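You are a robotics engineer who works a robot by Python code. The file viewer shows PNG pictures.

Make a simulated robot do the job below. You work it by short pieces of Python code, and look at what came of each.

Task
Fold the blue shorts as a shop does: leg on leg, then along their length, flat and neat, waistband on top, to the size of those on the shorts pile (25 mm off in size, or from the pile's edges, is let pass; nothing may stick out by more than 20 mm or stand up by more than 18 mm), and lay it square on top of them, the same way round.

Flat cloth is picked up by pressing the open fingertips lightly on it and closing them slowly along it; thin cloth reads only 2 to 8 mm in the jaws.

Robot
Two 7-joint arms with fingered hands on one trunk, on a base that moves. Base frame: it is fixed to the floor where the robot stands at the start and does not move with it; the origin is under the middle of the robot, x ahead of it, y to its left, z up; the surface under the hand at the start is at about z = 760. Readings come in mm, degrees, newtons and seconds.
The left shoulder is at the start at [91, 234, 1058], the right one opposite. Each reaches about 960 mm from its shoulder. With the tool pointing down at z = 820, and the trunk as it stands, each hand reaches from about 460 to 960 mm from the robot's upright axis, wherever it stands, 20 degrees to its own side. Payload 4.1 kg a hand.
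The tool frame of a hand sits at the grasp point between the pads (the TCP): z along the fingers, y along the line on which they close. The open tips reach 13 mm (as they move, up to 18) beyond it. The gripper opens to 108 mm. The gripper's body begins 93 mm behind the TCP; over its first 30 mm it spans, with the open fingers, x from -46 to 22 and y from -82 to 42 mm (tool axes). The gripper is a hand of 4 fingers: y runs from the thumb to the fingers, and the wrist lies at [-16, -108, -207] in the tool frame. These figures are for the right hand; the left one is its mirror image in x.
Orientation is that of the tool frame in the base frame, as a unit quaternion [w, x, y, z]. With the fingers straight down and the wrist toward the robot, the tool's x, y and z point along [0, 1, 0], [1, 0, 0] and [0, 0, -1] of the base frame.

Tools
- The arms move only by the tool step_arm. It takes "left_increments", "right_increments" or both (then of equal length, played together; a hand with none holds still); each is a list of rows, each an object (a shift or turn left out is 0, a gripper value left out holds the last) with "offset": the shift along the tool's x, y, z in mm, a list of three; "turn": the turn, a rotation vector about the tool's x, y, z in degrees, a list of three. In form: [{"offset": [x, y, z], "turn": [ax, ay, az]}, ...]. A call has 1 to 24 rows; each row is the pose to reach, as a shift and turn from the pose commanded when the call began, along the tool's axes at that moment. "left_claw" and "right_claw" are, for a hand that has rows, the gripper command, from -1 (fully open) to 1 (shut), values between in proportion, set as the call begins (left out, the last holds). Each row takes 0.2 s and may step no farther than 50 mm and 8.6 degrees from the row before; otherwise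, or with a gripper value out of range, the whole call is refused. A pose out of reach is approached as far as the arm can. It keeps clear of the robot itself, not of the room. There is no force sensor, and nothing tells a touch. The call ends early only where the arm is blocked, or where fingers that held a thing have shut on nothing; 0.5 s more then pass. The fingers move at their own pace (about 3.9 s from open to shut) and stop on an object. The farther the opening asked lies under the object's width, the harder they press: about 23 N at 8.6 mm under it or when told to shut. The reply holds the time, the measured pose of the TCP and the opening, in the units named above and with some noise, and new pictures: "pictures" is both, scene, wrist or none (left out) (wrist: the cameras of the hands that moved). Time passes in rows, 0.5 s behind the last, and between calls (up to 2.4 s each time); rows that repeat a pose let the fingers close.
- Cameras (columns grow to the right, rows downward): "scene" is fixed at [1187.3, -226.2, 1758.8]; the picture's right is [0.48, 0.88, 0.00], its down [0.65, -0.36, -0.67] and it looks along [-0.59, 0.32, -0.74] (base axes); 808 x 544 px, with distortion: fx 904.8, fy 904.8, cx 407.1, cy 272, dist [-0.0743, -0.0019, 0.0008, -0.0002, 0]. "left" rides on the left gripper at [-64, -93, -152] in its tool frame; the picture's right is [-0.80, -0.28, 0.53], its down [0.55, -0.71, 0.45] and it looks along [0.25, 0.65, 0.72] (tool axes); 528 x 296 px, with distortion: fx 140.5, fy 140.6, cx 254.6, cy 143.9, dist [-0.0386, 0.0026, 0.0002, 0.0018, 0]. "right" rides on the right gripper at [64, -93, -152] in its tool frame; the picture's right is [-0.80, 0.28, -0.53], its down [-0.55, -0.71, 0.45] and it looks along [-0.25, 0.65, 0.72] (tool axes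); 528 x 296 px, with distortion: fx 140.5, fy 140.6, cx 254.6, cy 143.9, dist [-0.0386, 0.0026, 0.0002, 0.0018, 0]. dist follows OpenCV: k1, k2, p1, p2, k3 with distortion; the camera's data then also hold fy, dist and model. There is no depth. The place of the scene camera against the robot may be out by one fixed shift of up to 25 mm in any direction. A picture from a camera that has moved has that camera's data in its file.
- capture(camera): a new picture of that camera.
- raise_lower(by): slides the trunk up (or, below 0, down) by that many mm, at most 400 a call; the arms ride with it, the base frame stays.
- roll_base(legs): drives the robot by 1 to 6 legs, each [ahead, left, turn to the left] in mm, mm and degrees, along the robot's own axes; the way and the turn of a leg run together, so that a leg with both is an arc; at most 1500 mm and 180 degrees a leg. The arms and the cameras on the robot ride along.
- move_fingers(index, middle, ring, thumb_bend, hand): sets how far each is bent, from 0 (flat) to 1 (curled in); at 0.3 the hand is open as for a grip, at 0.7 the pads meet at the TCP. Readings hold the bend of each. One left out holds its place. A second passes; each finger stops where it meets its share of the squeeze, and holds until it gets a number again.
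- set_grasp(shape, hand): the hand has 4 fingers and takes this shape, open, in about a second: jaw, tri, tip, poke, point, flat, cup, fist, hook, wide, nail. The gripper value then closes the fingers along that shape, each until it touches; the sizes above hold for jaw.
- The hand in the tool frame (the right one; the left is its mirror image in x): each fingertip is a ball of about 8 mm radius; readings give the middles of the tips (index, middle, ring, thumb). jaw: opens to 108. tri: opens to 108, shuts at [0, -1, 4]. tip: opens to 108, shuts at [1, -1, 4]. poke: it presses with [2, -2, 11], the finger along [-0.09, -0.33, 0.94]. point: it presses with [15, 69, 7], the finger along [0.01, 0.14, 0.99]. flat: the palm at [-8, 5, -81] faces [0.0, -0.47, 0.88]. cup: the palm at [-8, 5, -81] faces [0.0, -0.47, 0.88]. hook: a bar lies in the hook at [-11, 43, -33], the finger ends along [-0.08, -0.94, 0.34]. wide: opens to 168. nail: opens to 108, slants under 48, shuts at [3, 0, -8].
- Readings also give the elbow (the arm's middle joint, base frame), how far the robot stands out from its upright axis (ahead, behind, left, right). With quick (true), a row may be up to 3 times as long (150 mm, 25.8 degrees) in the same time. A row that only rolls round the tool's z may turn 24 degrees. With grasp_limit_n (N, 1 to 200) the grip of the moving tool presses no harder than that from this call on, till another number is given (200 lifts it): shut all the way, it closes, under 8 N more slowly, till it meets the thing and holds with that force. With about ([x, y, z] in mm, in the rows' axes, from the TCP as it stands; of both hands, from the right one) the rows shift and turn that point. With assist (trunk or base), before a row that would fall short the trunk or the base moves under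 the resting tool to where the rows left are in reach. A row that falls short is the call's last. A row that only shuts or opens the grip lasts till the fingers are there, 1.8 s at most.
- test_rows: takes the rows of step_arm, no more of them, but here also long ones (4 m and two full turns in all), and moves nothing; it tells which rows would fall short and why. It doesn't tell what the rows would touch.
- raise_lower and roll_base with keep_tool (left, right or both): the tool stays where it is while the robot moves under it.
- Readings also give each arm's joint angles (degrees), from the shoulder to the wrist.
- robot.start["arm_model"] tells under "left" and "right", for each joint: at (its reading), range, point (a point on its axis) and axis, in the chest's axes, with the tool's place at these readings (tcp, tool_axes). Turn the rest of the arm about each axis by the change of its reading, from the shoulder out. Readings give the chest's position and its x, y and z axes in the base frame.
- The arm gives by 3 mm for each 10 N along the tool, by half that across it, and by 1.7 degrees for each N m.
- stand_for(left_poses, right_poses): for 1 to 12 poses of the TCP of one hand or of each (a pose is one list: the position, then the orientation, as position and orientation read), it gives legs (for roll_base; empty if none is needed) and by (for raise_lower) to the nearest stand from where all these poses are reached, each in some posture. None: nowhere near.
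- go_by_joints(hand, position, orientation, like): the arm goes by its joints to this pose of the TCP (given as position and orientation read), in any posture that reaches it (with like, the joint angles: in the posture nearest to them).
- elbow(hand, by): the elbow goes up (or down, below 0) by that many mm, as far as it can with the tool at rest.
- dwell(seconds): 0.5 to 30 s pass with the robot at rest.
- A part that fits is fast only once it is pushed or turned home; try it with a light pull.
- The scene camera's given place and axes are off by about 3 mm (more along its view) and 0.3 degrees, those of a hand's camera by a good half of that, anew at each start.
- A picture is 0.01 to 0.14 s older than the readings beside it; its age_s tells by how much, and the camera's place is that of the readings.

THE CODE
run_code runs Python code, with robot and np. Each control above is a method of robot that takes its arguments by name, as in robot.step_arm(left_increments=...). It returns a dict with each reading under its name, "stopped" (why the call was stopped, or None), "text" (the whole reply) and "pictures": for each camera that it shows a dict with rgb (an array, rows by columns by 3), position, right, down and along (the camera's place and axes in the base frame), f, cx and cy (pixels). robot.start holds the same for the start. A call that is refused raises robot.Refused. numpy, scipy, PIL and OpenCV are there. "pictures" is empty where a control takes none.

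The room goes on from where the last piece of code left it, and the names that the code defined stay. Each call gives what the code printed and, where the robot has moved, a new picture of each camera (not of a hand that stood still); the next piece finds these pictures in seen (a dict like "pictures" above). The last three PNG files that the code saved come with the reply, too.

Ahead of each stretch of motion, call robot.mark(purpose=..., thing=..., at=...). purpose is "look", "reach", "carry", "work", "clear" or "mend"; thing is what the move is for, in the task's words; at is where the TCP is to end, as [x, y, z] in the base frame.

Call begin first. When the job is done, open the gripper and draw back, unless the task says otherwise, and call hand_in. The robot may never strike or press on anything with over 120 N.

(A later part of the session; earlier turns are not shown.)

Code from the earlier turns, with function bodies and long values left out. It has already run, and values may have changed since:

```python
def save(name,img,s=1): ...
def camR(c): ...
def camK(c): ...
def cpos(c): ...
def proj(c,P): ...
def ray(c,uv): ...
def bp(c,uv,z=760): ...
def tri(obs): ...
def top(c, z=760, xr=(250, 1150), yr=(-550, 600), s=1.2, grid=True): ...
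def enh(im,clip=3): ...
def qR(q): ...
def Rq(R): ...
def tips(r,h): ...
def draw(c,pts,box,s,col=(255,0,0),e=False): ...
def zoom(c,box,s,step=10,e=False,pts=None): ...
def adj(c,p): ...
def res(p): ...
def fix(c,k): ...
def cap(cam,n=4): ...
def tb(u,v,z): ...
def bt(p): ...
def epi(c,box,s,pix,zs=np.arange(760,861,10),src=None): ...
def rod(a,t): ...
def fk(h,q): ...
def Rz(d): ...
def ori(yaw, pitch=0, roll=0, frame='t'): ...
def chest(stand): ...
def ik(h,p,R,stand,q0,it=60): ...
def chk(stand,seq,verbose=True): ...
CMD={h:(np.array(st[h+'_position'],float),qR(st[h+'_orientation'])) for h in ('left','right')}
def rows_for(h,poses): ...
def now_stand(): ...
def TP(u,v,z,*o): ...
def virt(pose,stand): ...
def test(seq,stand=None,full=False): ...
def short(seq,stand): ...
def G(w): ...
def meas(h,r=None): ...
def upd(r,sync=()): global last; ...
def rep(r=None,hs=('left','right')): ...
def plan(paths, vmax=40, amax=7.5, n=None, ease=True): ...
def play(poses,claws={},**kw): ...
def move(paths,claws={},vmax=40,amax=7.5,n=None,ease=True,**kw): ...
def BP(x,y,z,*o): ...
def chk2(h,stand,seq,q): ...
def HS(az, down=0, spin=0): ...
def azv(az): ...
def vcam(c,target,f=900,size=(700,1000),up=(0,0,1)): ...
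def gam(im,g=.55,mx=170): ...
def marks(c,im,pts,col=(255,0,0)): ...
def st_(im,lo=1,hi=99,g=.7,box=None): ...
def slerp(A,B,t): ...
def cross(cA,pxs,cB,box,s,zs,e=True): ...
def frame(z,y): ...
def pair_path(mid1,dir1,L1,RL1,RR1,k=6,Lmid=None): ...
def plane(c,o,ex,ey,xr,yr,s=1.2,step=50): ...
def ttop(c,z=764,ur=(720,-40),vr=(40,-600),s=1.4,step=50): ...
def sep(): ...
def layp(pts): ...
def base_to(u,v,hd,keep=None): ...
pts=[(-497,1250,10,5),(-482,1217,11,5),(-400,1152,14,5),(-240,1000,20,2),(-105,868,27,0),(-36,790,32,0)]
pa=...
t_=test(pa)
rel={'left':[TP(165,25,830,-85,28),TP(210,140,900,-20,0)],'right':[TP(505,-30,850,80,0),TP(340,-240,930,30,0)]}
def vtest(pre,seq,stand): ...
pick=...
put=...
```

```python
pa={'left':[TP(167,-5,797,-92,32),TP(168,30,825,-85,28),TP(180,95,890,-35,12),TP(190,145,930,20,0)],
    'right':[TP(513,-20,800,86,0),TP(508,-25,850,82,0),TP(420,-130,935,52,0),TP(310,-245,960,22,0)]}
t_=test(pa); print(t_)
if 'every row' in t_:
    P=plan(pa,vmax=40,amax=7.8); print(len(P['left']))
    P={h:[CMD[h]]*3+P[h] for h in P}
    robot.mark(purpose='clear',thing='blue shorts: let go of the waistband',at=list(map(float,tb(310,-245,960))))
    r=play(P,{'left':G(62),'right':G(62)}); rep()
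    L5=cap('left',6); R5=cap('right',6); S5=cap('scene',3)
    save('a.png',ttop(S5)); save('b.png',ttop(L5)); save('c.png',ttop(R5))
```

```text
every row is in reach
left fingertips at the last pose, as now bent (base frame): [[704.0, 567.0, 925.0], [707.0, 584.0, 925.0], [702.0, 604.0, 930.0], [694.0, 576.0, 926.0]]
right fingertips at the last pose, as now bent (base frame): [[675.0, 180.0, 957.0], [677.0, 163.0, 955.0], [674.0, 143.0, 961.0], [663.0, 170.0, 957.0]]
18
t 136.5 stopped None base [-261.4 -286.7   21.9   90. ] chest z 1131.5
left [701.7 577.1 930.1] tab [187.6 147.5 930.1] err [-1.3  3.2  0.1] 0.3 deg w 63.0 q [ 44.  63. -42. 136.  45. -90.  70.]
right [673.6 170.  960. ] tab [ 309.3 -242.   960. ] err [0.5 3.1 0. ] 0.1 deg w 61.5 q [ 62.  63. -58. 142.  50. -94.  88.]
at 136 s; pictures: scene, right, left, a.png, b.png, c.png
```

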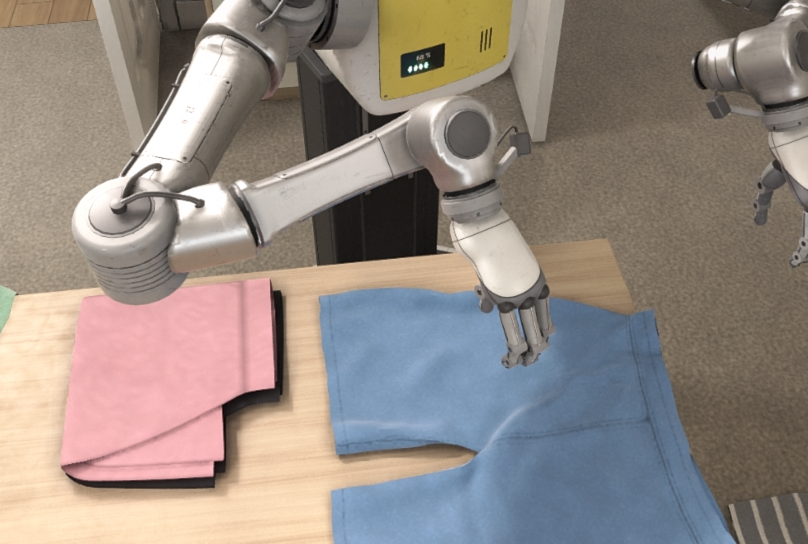

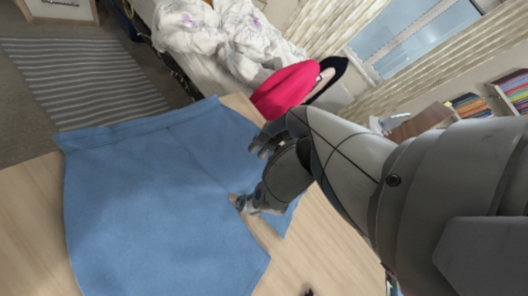

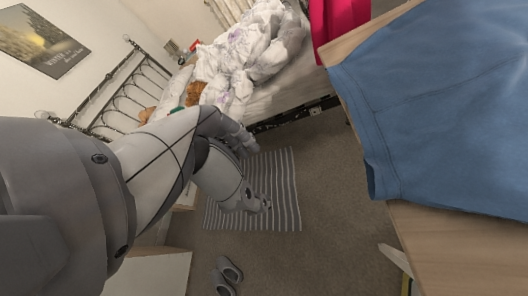

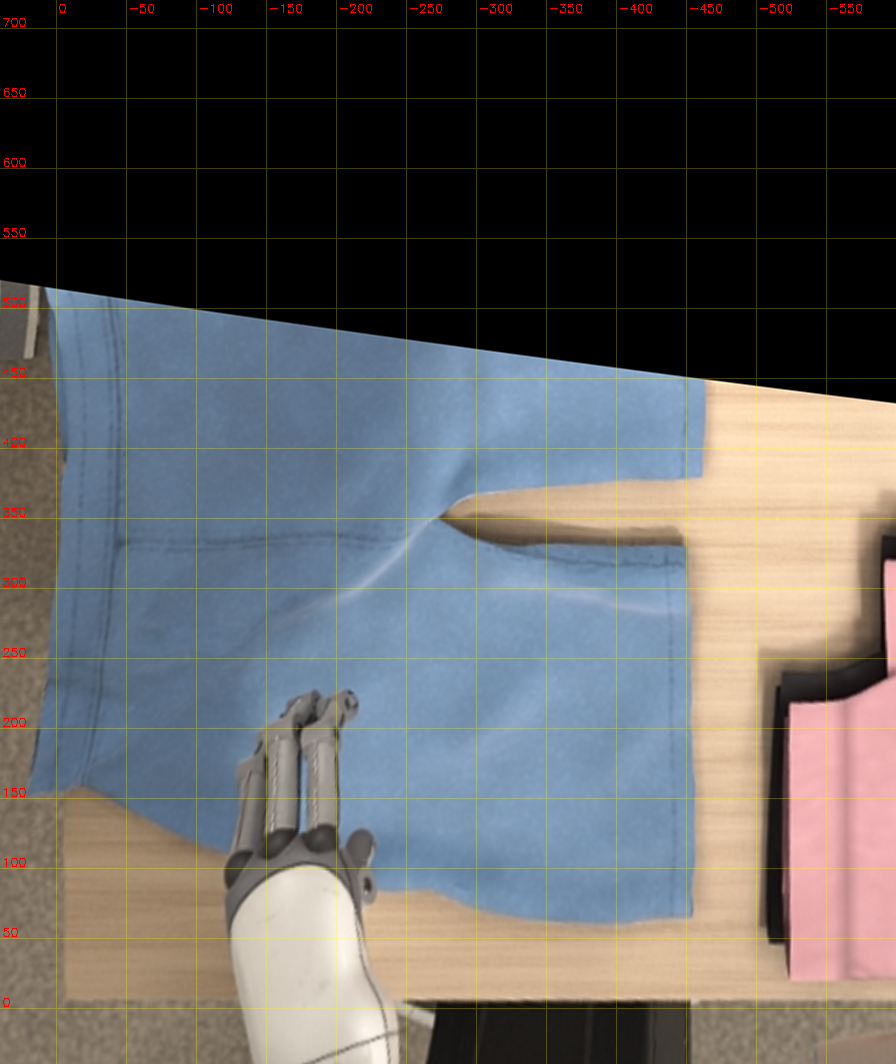

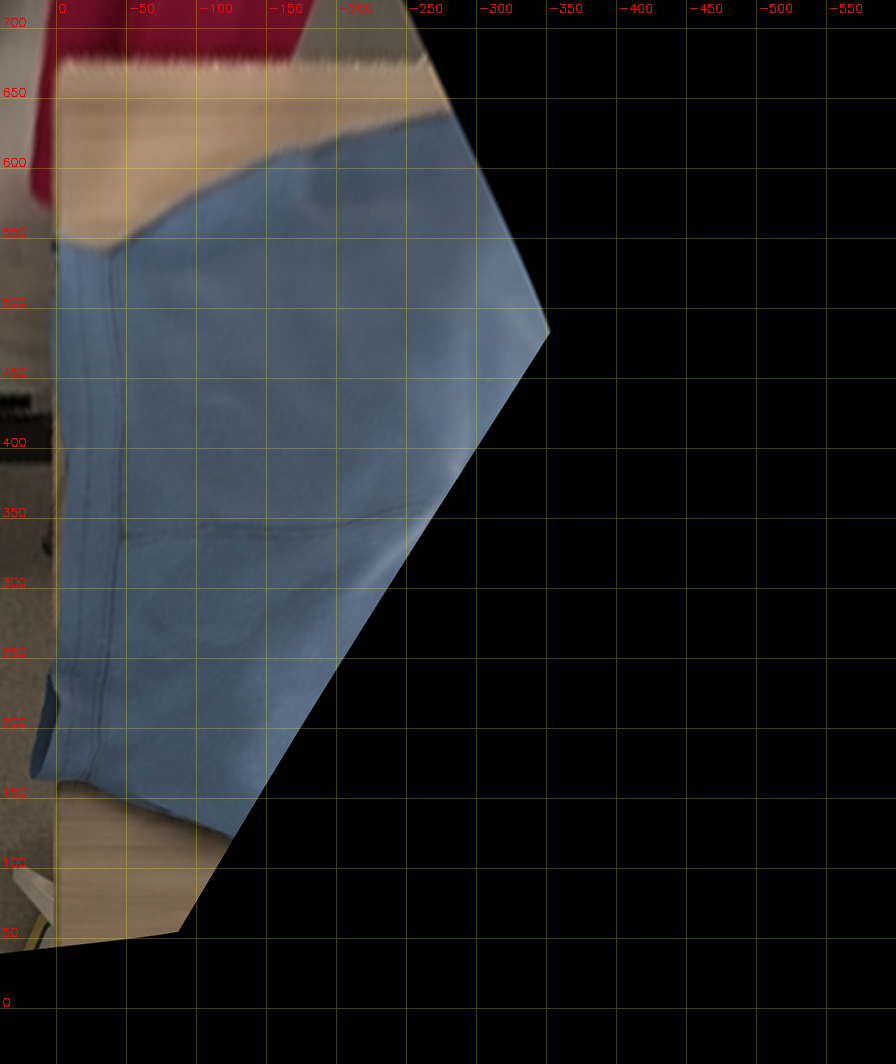

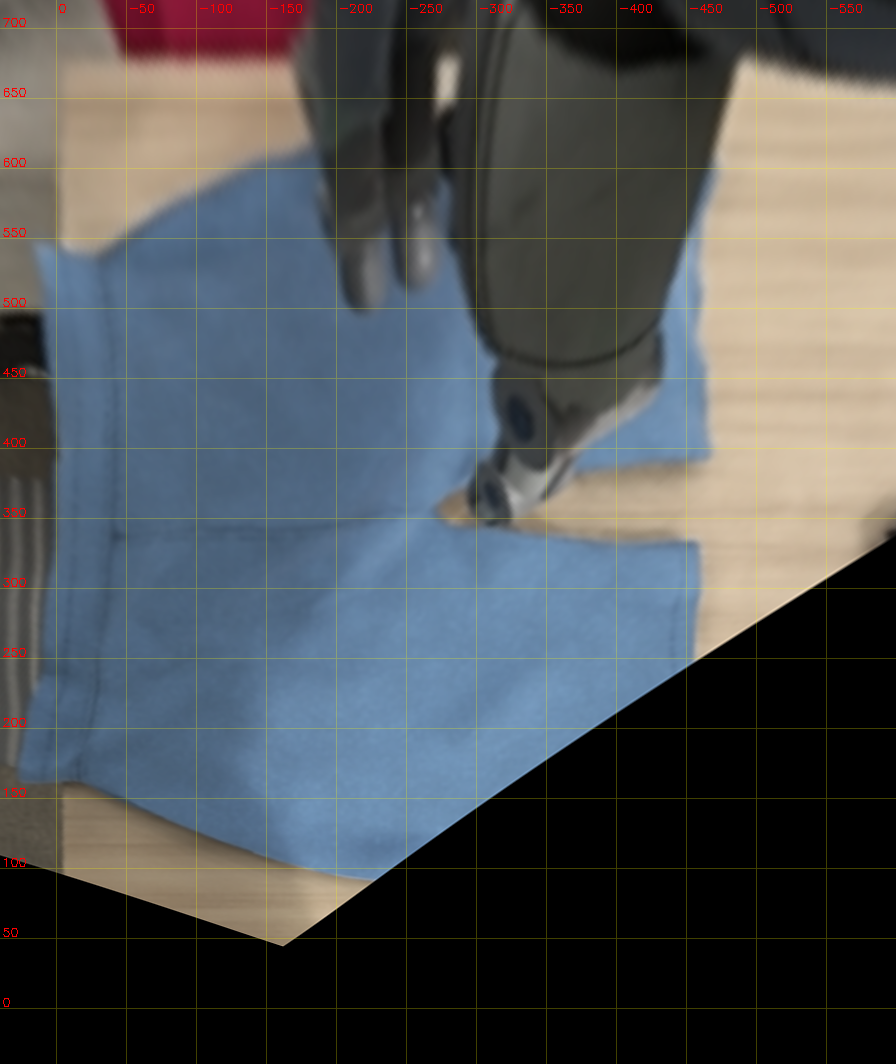

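```python
pick={'left':[(160,-30,775,0,4),(200,-30,880,0,0),(300,-30,935,0,0)],'right':[(72,-430,775,0,4),(150,-430,930,0,0),(300,-430,1010,0,0)]}
for stand in [(-420,-270,0,90),(-440,-270,0,90),(-460,-270,0,90)]: print(stand,short(pick,stand))
```

```text
(-420, -270, 0, 90) {}
(-440, -270, 0, 90) {}
(-460, -270, 0, 90) {}
at 136 s; pictures: scene
```

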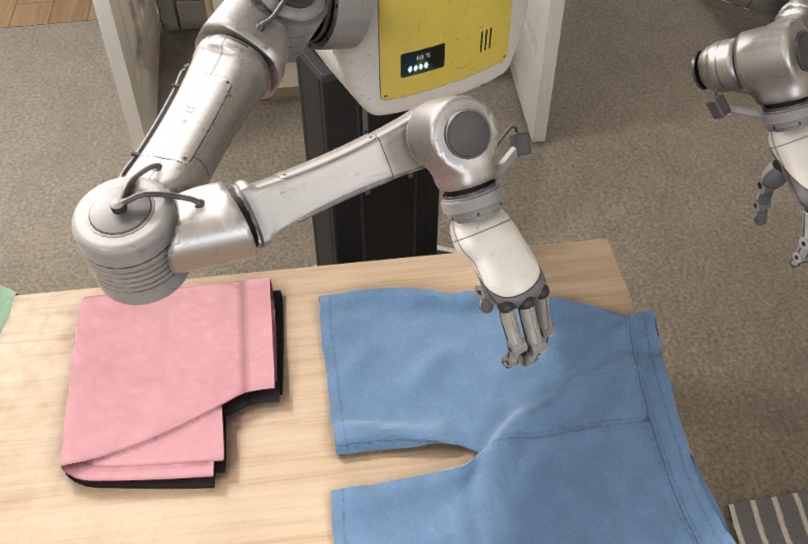

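```python
robot.mark(purpose='reach',thing='near side seam of the blue shorts',at=list(map(float,tb(115,-440,960))))
r=base_to(-432,-270,0); rep()
L6=cap('left',6); R6=cap('right',6); S6=cap('scene',3)
save('a.png',ttop(S6)); save('b.png',ttop(L6)); save('c.png',ttop(R6))
```

```text
t 138.6 stopped None base [-428.5 -272.1    0.1   90. ] chest z 1131.5
left [599.2 423.2 929.7] tab [148.  -33.1 929.7] err [0. 0. 0.] 0.0 deg w 62.8 q [ 44.  63. -42. 136.  45. -90.  70.]
right [421.3  56.  960.3] tab [ 115.7 -439.8  960.3] err [0. 0. 0.] 0.0 deg w 61.8 q [ 63.  63. -58. 142.  49. -94.  88.]
at 139 s; pictures: scene, right, left, a.png, b.png, c.png
```

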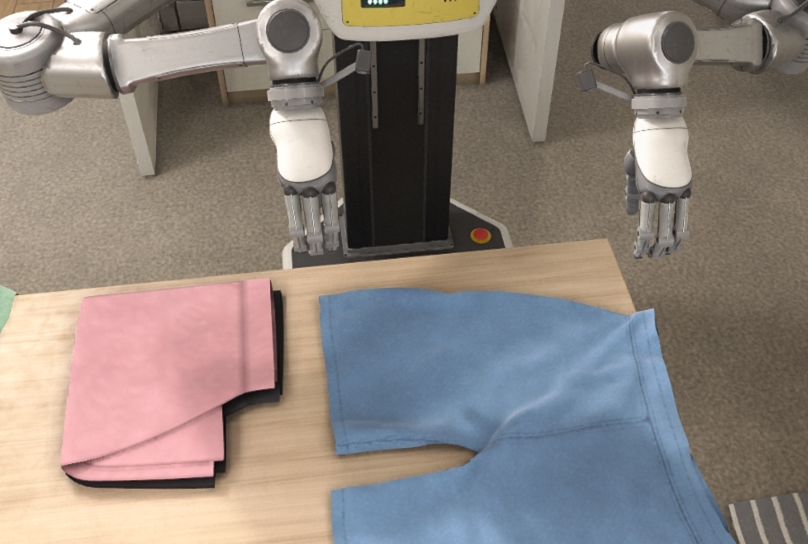

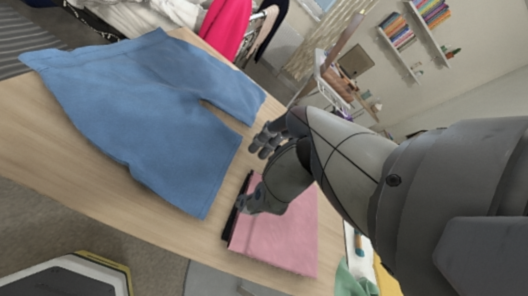

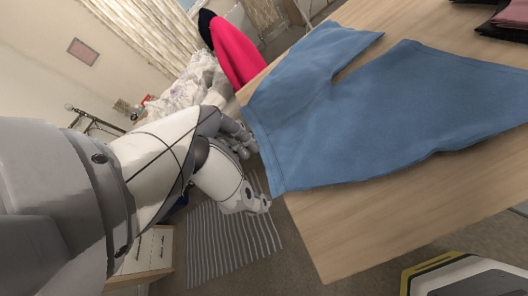

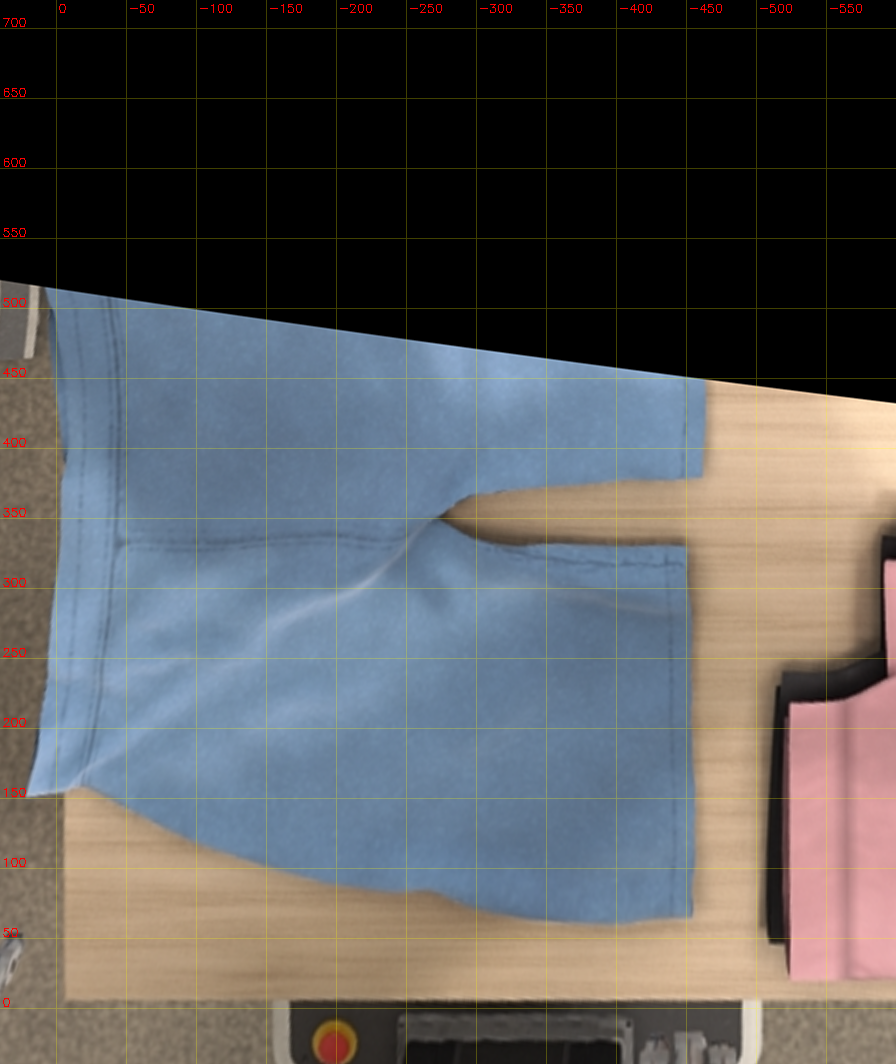

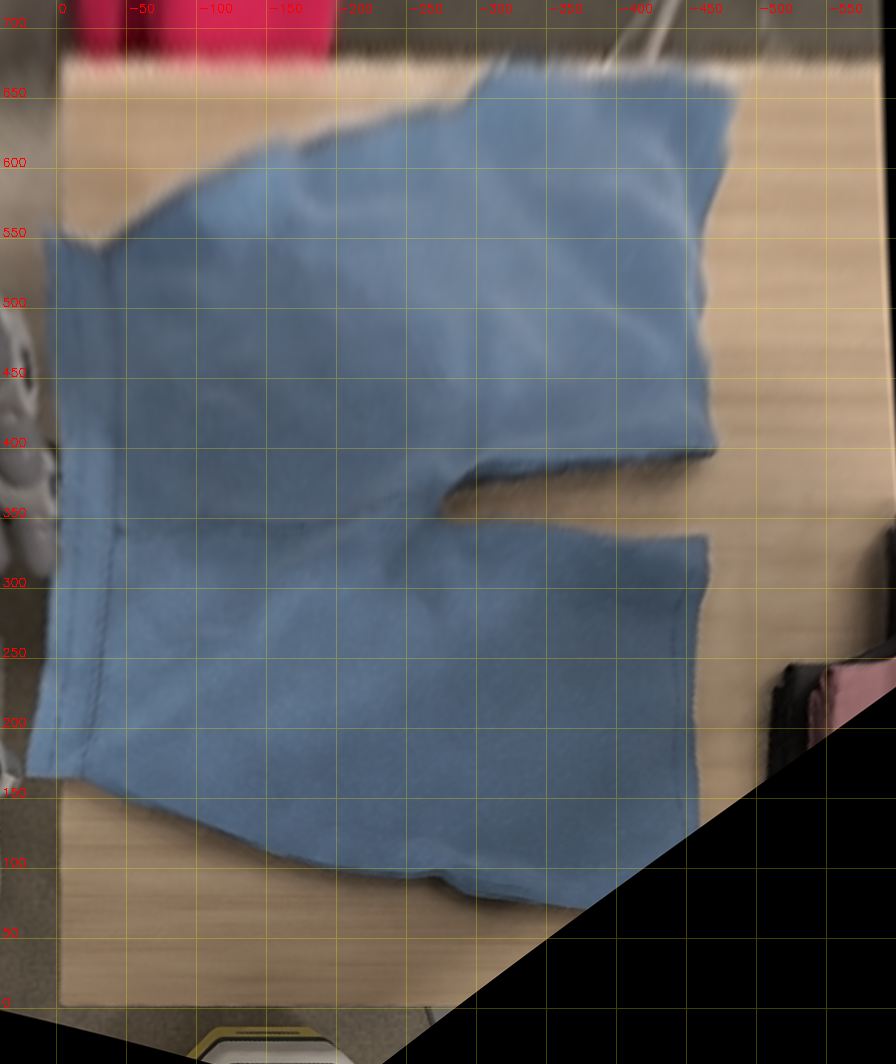

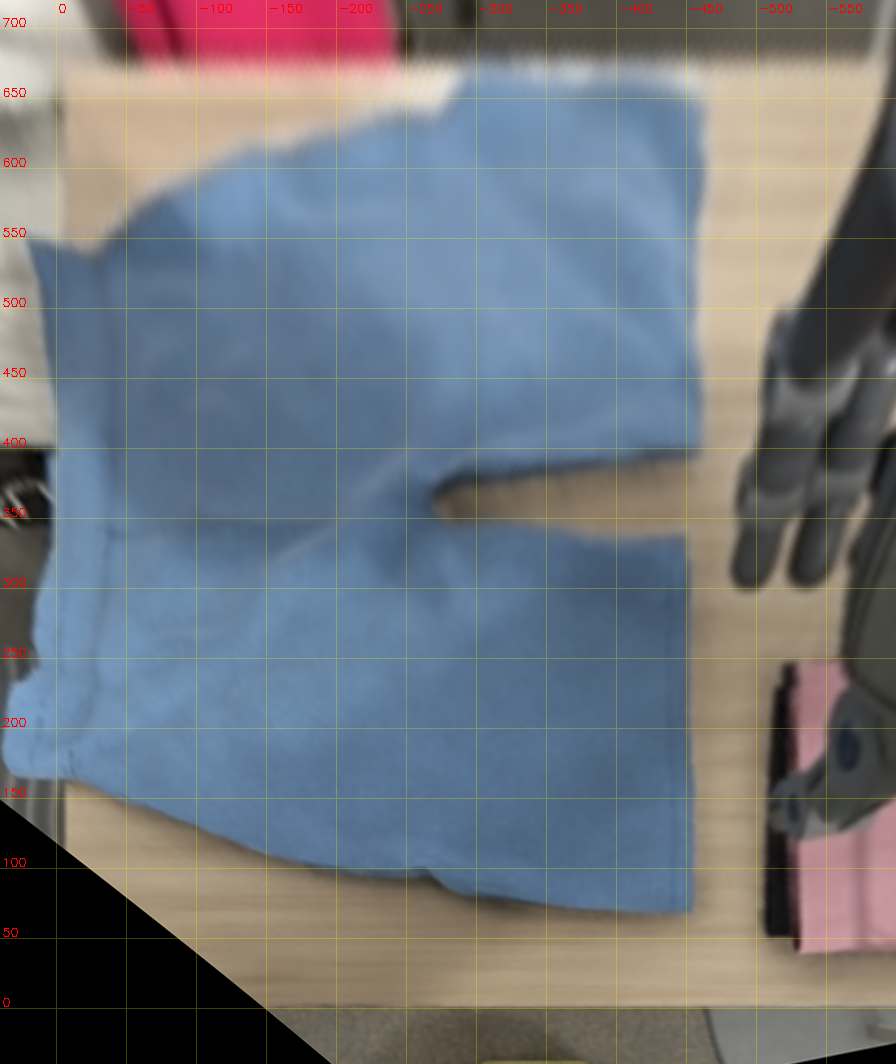

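```python
pa={'left':[TP(160,-30,830,0,7),TP(166,-30,790,0,7),TP(166,-30,773,0,7)],'right':[TP(85,-430,840,0,7),TP(78,-428,792,0,7),TP(78,-428,773,0,7)]}
t_=test(pa); print(t_)
if 'every row' in t_:
    robot.mark(purpose='reach',thing='near side seam of the blue shorts',at=list(map(float,tb(78,-428,773))))
    P=plan(pa,vmax=22)
    r=play(P,{'left':G(46),'right':G(46)}); rep(); print(bt(tips(r,'left')),bt(tips(r,'right')))
    L7=cap('left',3); R7=cap('right',3); S7=cap('scene',2)
    save('a.png',zoom(R7,(150,100,330,250),6,20,e=True,pts=tips(r,'right'))); save('b.png',zoom(L7,(190,100,370,250),6,20,e=True,pts=tips(r,'left')))
```

```text
every row is in reach
left fingertips at the last pose, as now bent (base frame): [[649.0, 397.0, 773.0], [657.0, 415.0, 774.0], [663.0, 431.0, 778.0], [583.0, 437.0, 765.0]]
right fingertips at the last pose, as now bent (base frame): [[430.0, 74.0, 773.0], [423.0, 57.0, 774.0], [417.0, 41.0, 777.0], [353.0, 91.0, 765.0]]
t 141.2 stopped None base [-428.6 -272.     0.1   90. ] chest z 1132.1
left [616.4 420.2 776.2] tab [165.1 -29.6 776.2] err [-0.7  0.7  3.2] 0.3 deg w 46.8 q [ 29.  55. -52. 124.  14. -73.  71.]
right [389.3  81.7 776.3] tab [  76.5 -427.5  776.3] err [-1.2  1.   3.3] 0.3 deg w 45.8 q [ 34.  51. -70. 136.   4. -89.  86.]
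[[196.34 -38.4  775.72]
 [195.27 -19.5  775.93]
 [195.27  -2.09 779.09]
 [134.68 -26.29 770.64]] [[ 107.56 -419.77  776.8 ]
 [ 107.67 -437.77  774.87]
 [ 109.15 -454.17  779.76]
 [  47.65 -430.62  769.43]]
at 141 s; pictures: scene, right, left, a.png, b.png
```

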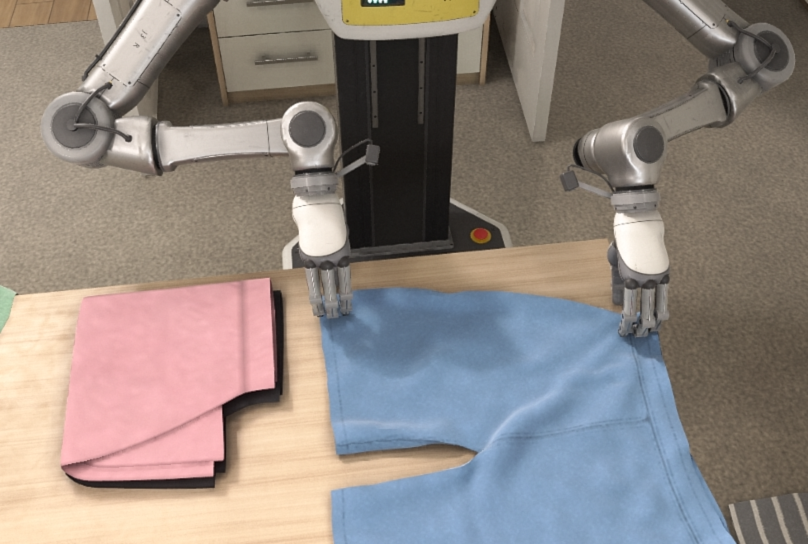

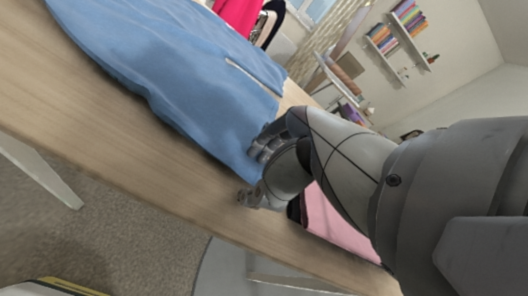

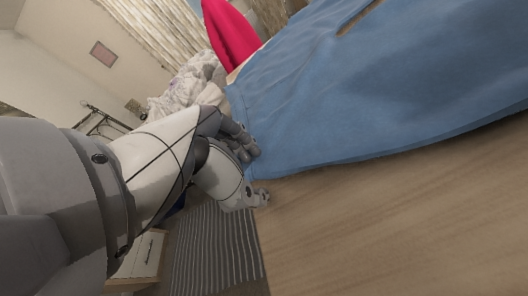

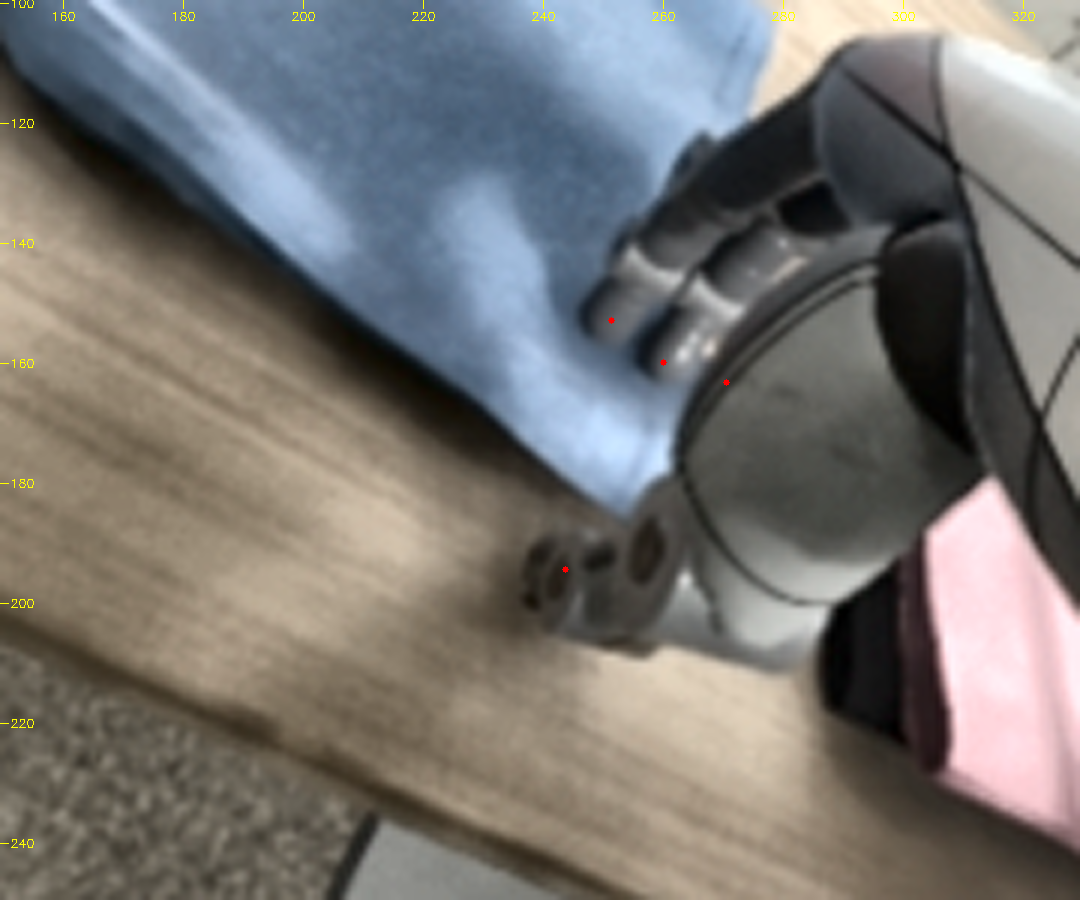

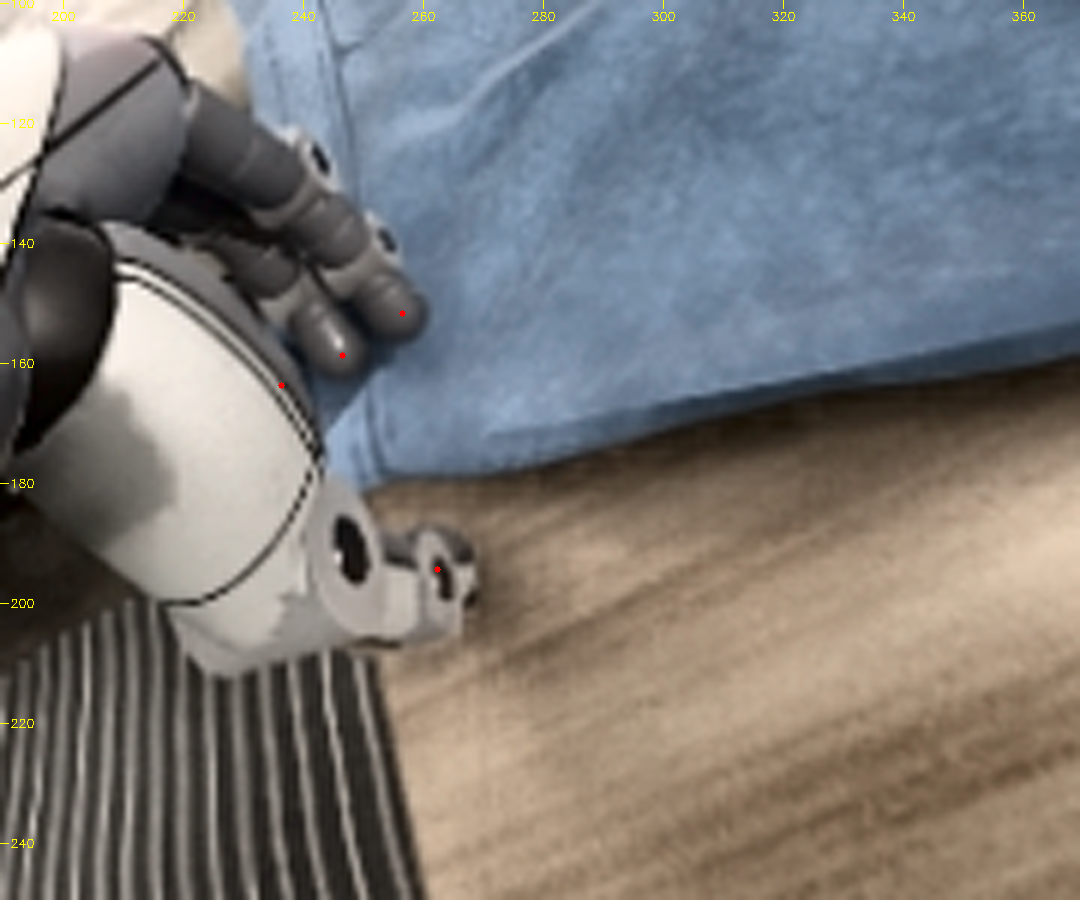

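```python
import inspect
c=cap('scene',2)
save('a.png',c['rgb'])
cl=cap('left',2); cr=cap('right',2)
import cv2
save('b.png',np.vstack([cv2.resize(cl['rgb'],None,fx=2,fy=2),cv2.resize(cr['rgb'],None,fx=2,fy=2)]))
print(CMD, now_stand())
```

```text
{'left': (array([617.06, 419.55, 773.  ]), array([[ 0.36,  0.92,  0.11],
       [ 0.93, -0.36, -0.04],
       [-0.  ,  0.12, -0.99]])), 'right': (array([390.5,  80.7, 773. ]), array([[ 0.36,  0.92,  0.11],
       [ 0.93, -0.36, -0.04],
       [-0.  ,  0.12, -0.99]]))} (np.float64(-428.585755243152), np.float64(-271.96167083369863), np.float64(0.10000000000000142), 90.0)
at 141 s; pictures: a.png, b.png
```

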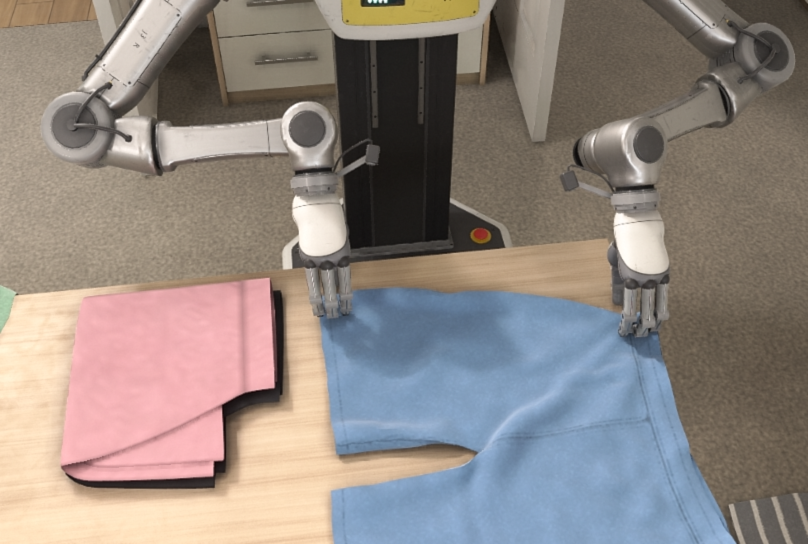

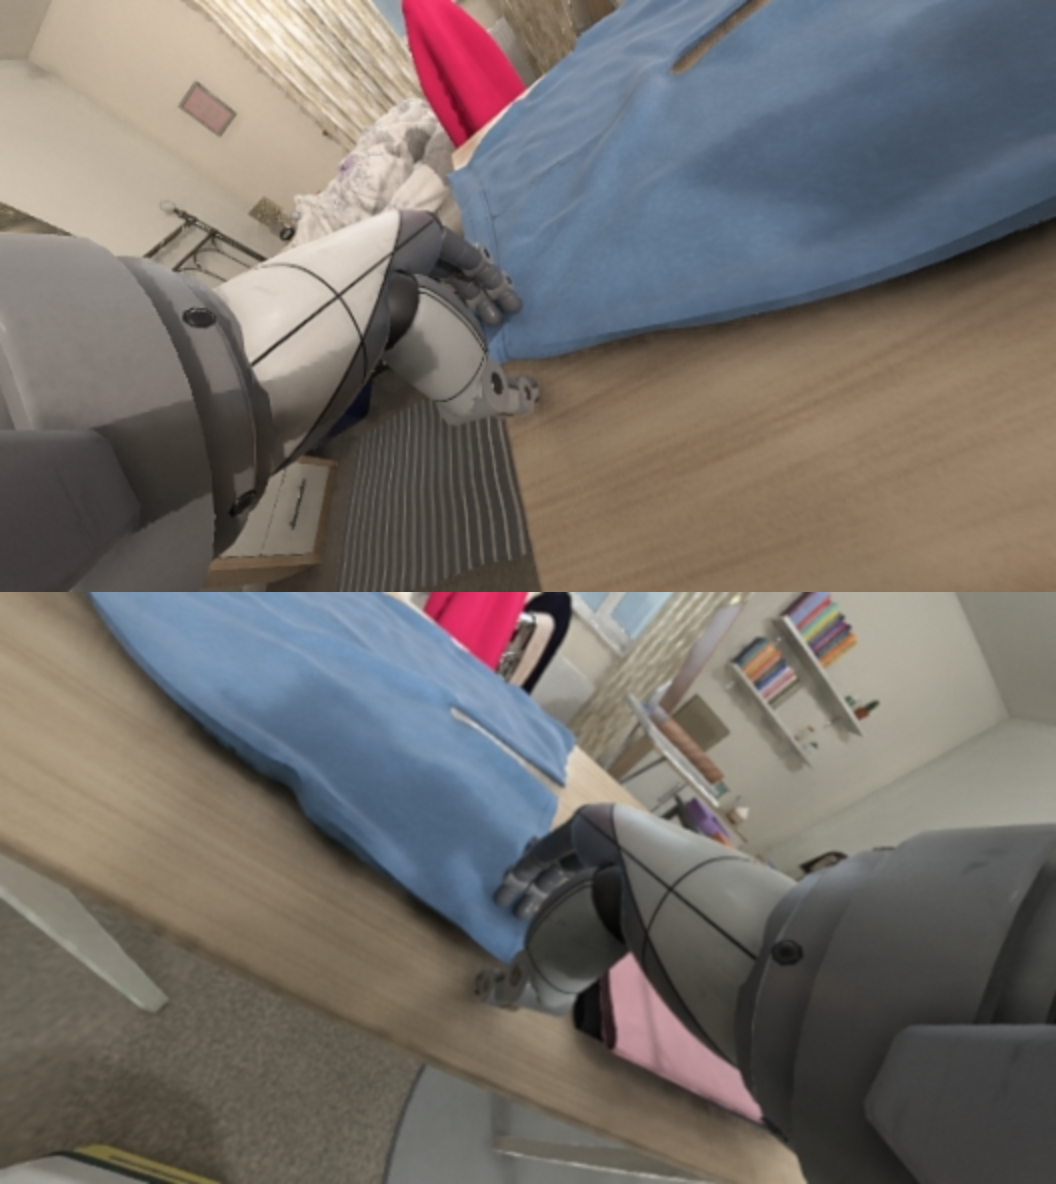

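```python
robot.mark(purpose='reach',thing='blue shorts, near side seam',at=[float(x) for x in tb(96,-428,772)])
N=8
pl=[TP(166+18*min(1,(i+1)/N),-30,773-1.5*min(1,(i+1)/N),0,7) for i in range(N+3)]
pr=[TP(78+18*min(1,(i+1)/N),-428,773-1.5*min(1,(i+1)/N),0,7) for i in range(N+3)]
r=play({'left':pl,'right':pr},{'left':1,'right':1}); rep(r)
print(tips(r,'left'),tips(r,'right'))
cl=cap('left',2); cr=cap('right',2); c=cap('scene',2)
save('a.png',c['rgb'])
save('b.png',np.vstack([cv2.resize(cl['rgb'][80:260,140:400],None,fx=4,fy=4,interpolation=cv2.INTER_CUBIC),cv2.resize(cr['rgb'][80:260,140:400],None,fx=4,fy=4,interpolation=cv2.INTER_CUBIC)]))
```

```text
t 143.8 stopped None base [-428.5 -272.     0.1   90. ] chest z 1131.8
left [633.1 413.3 775.1] tab [183.2 -30.  775.1] err [-0.7  0.3  3.6] 0.3 deg w 0.0 q [ 30.  54. -52. 121.  16. -72.  70.]
right [405.8  75.2 776.5] tab [  94.3 -427.6  776.5] err [-1.5  1.   5. ] 0.3 deg w 0.0 q [ 35.  51. -68. 134.   6. -87.  85.]
[[629.8  404.59 771.92]
 [638.5  419.23 770.28]
 [643.01 438.42 775.52]
 [622.23 417.39 769.49]] [[410.7   82.53 772.21]
 [405.54  66.41 770.39]
 [396.01  50.25 776.44]
 [392.88  79.05 769.17]]
at 144 s; pictures: scene, right, left, a.png, b.png
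```

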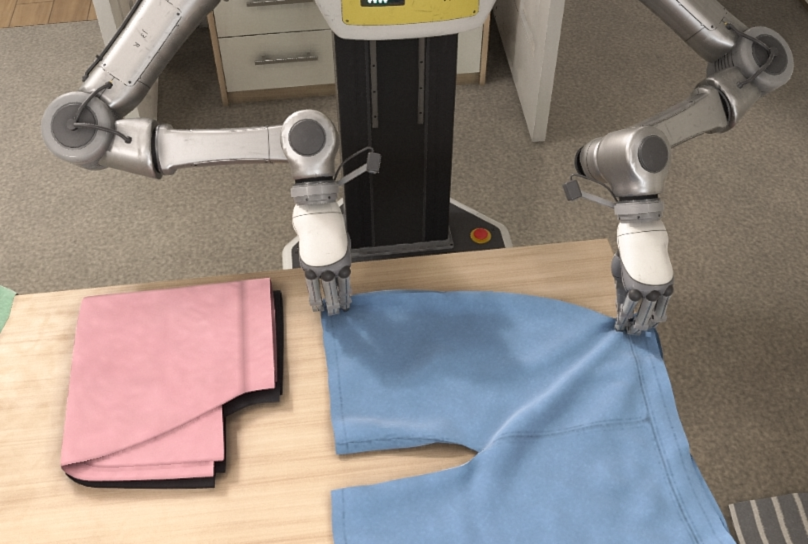

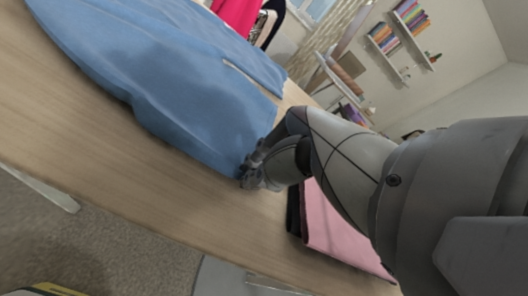

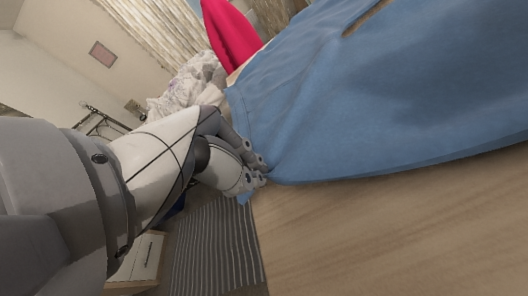

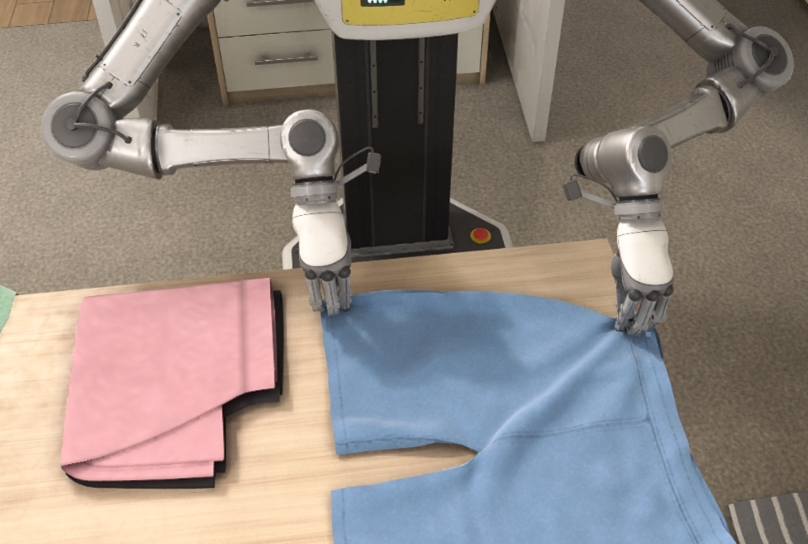

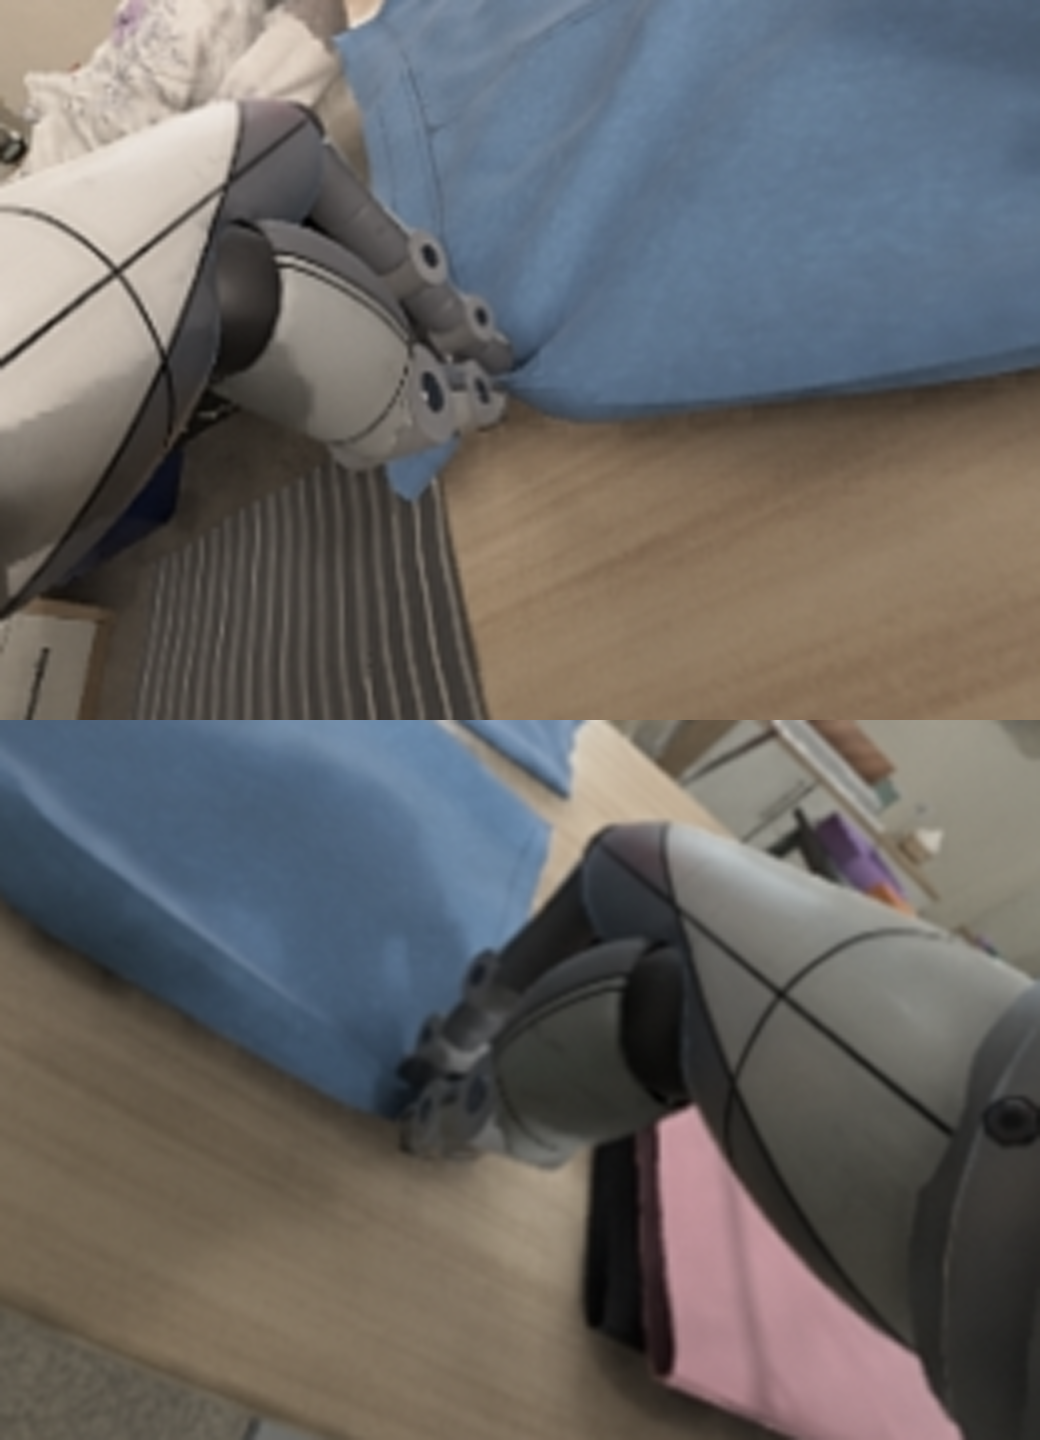

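```python
robot.mark(purpose='work',thing='blue shorts, fold leg on leg',at=[float(x) for x in tb(610,-443,785)])
r=move({'left':[TP(190,-30,795,0,7),TP(208,-31,835,0,7)],'right':[TP(104,-428,805,0,7),TP(132,-428,868,0,7)]},vmax=28); rep(r)
cl=cap('left',2); cr=cap('right',2); c=cap('scene',2)
save('b.png',np.vstack([cv2.resize(cl['rgb'][80:260,140:400],None,fx=4,fy=4,interpolation=cv2.INTER_CUBIC),cv2.resize(cr['rgb'][80:260,140:400],None,fx=4,fy=4,interpolation=cv2.INTER_CUBIC)]))
```

```text
t 145.6 stopped None base [-428.6 -272.     0.1   90. ] chest z 1131.7
left [655.4 403.2 835.7] tab [207.7 -31.3 835.7] err [-0.4 -0.2  0.7] 0.4 deg w 0.0 q [ 37.  55. -49. 122.  24. -77.  68.]
right [440.6  61.5 868.5] tab [ 131.7 -427.7  868.5] err [-0.2  0.4  0.5] 0.1 deg w 0.0 q [ 46.  53. -61. 137.  21. -93.  83.]
at 147 s; pictures: scene, right, left, b.png
```

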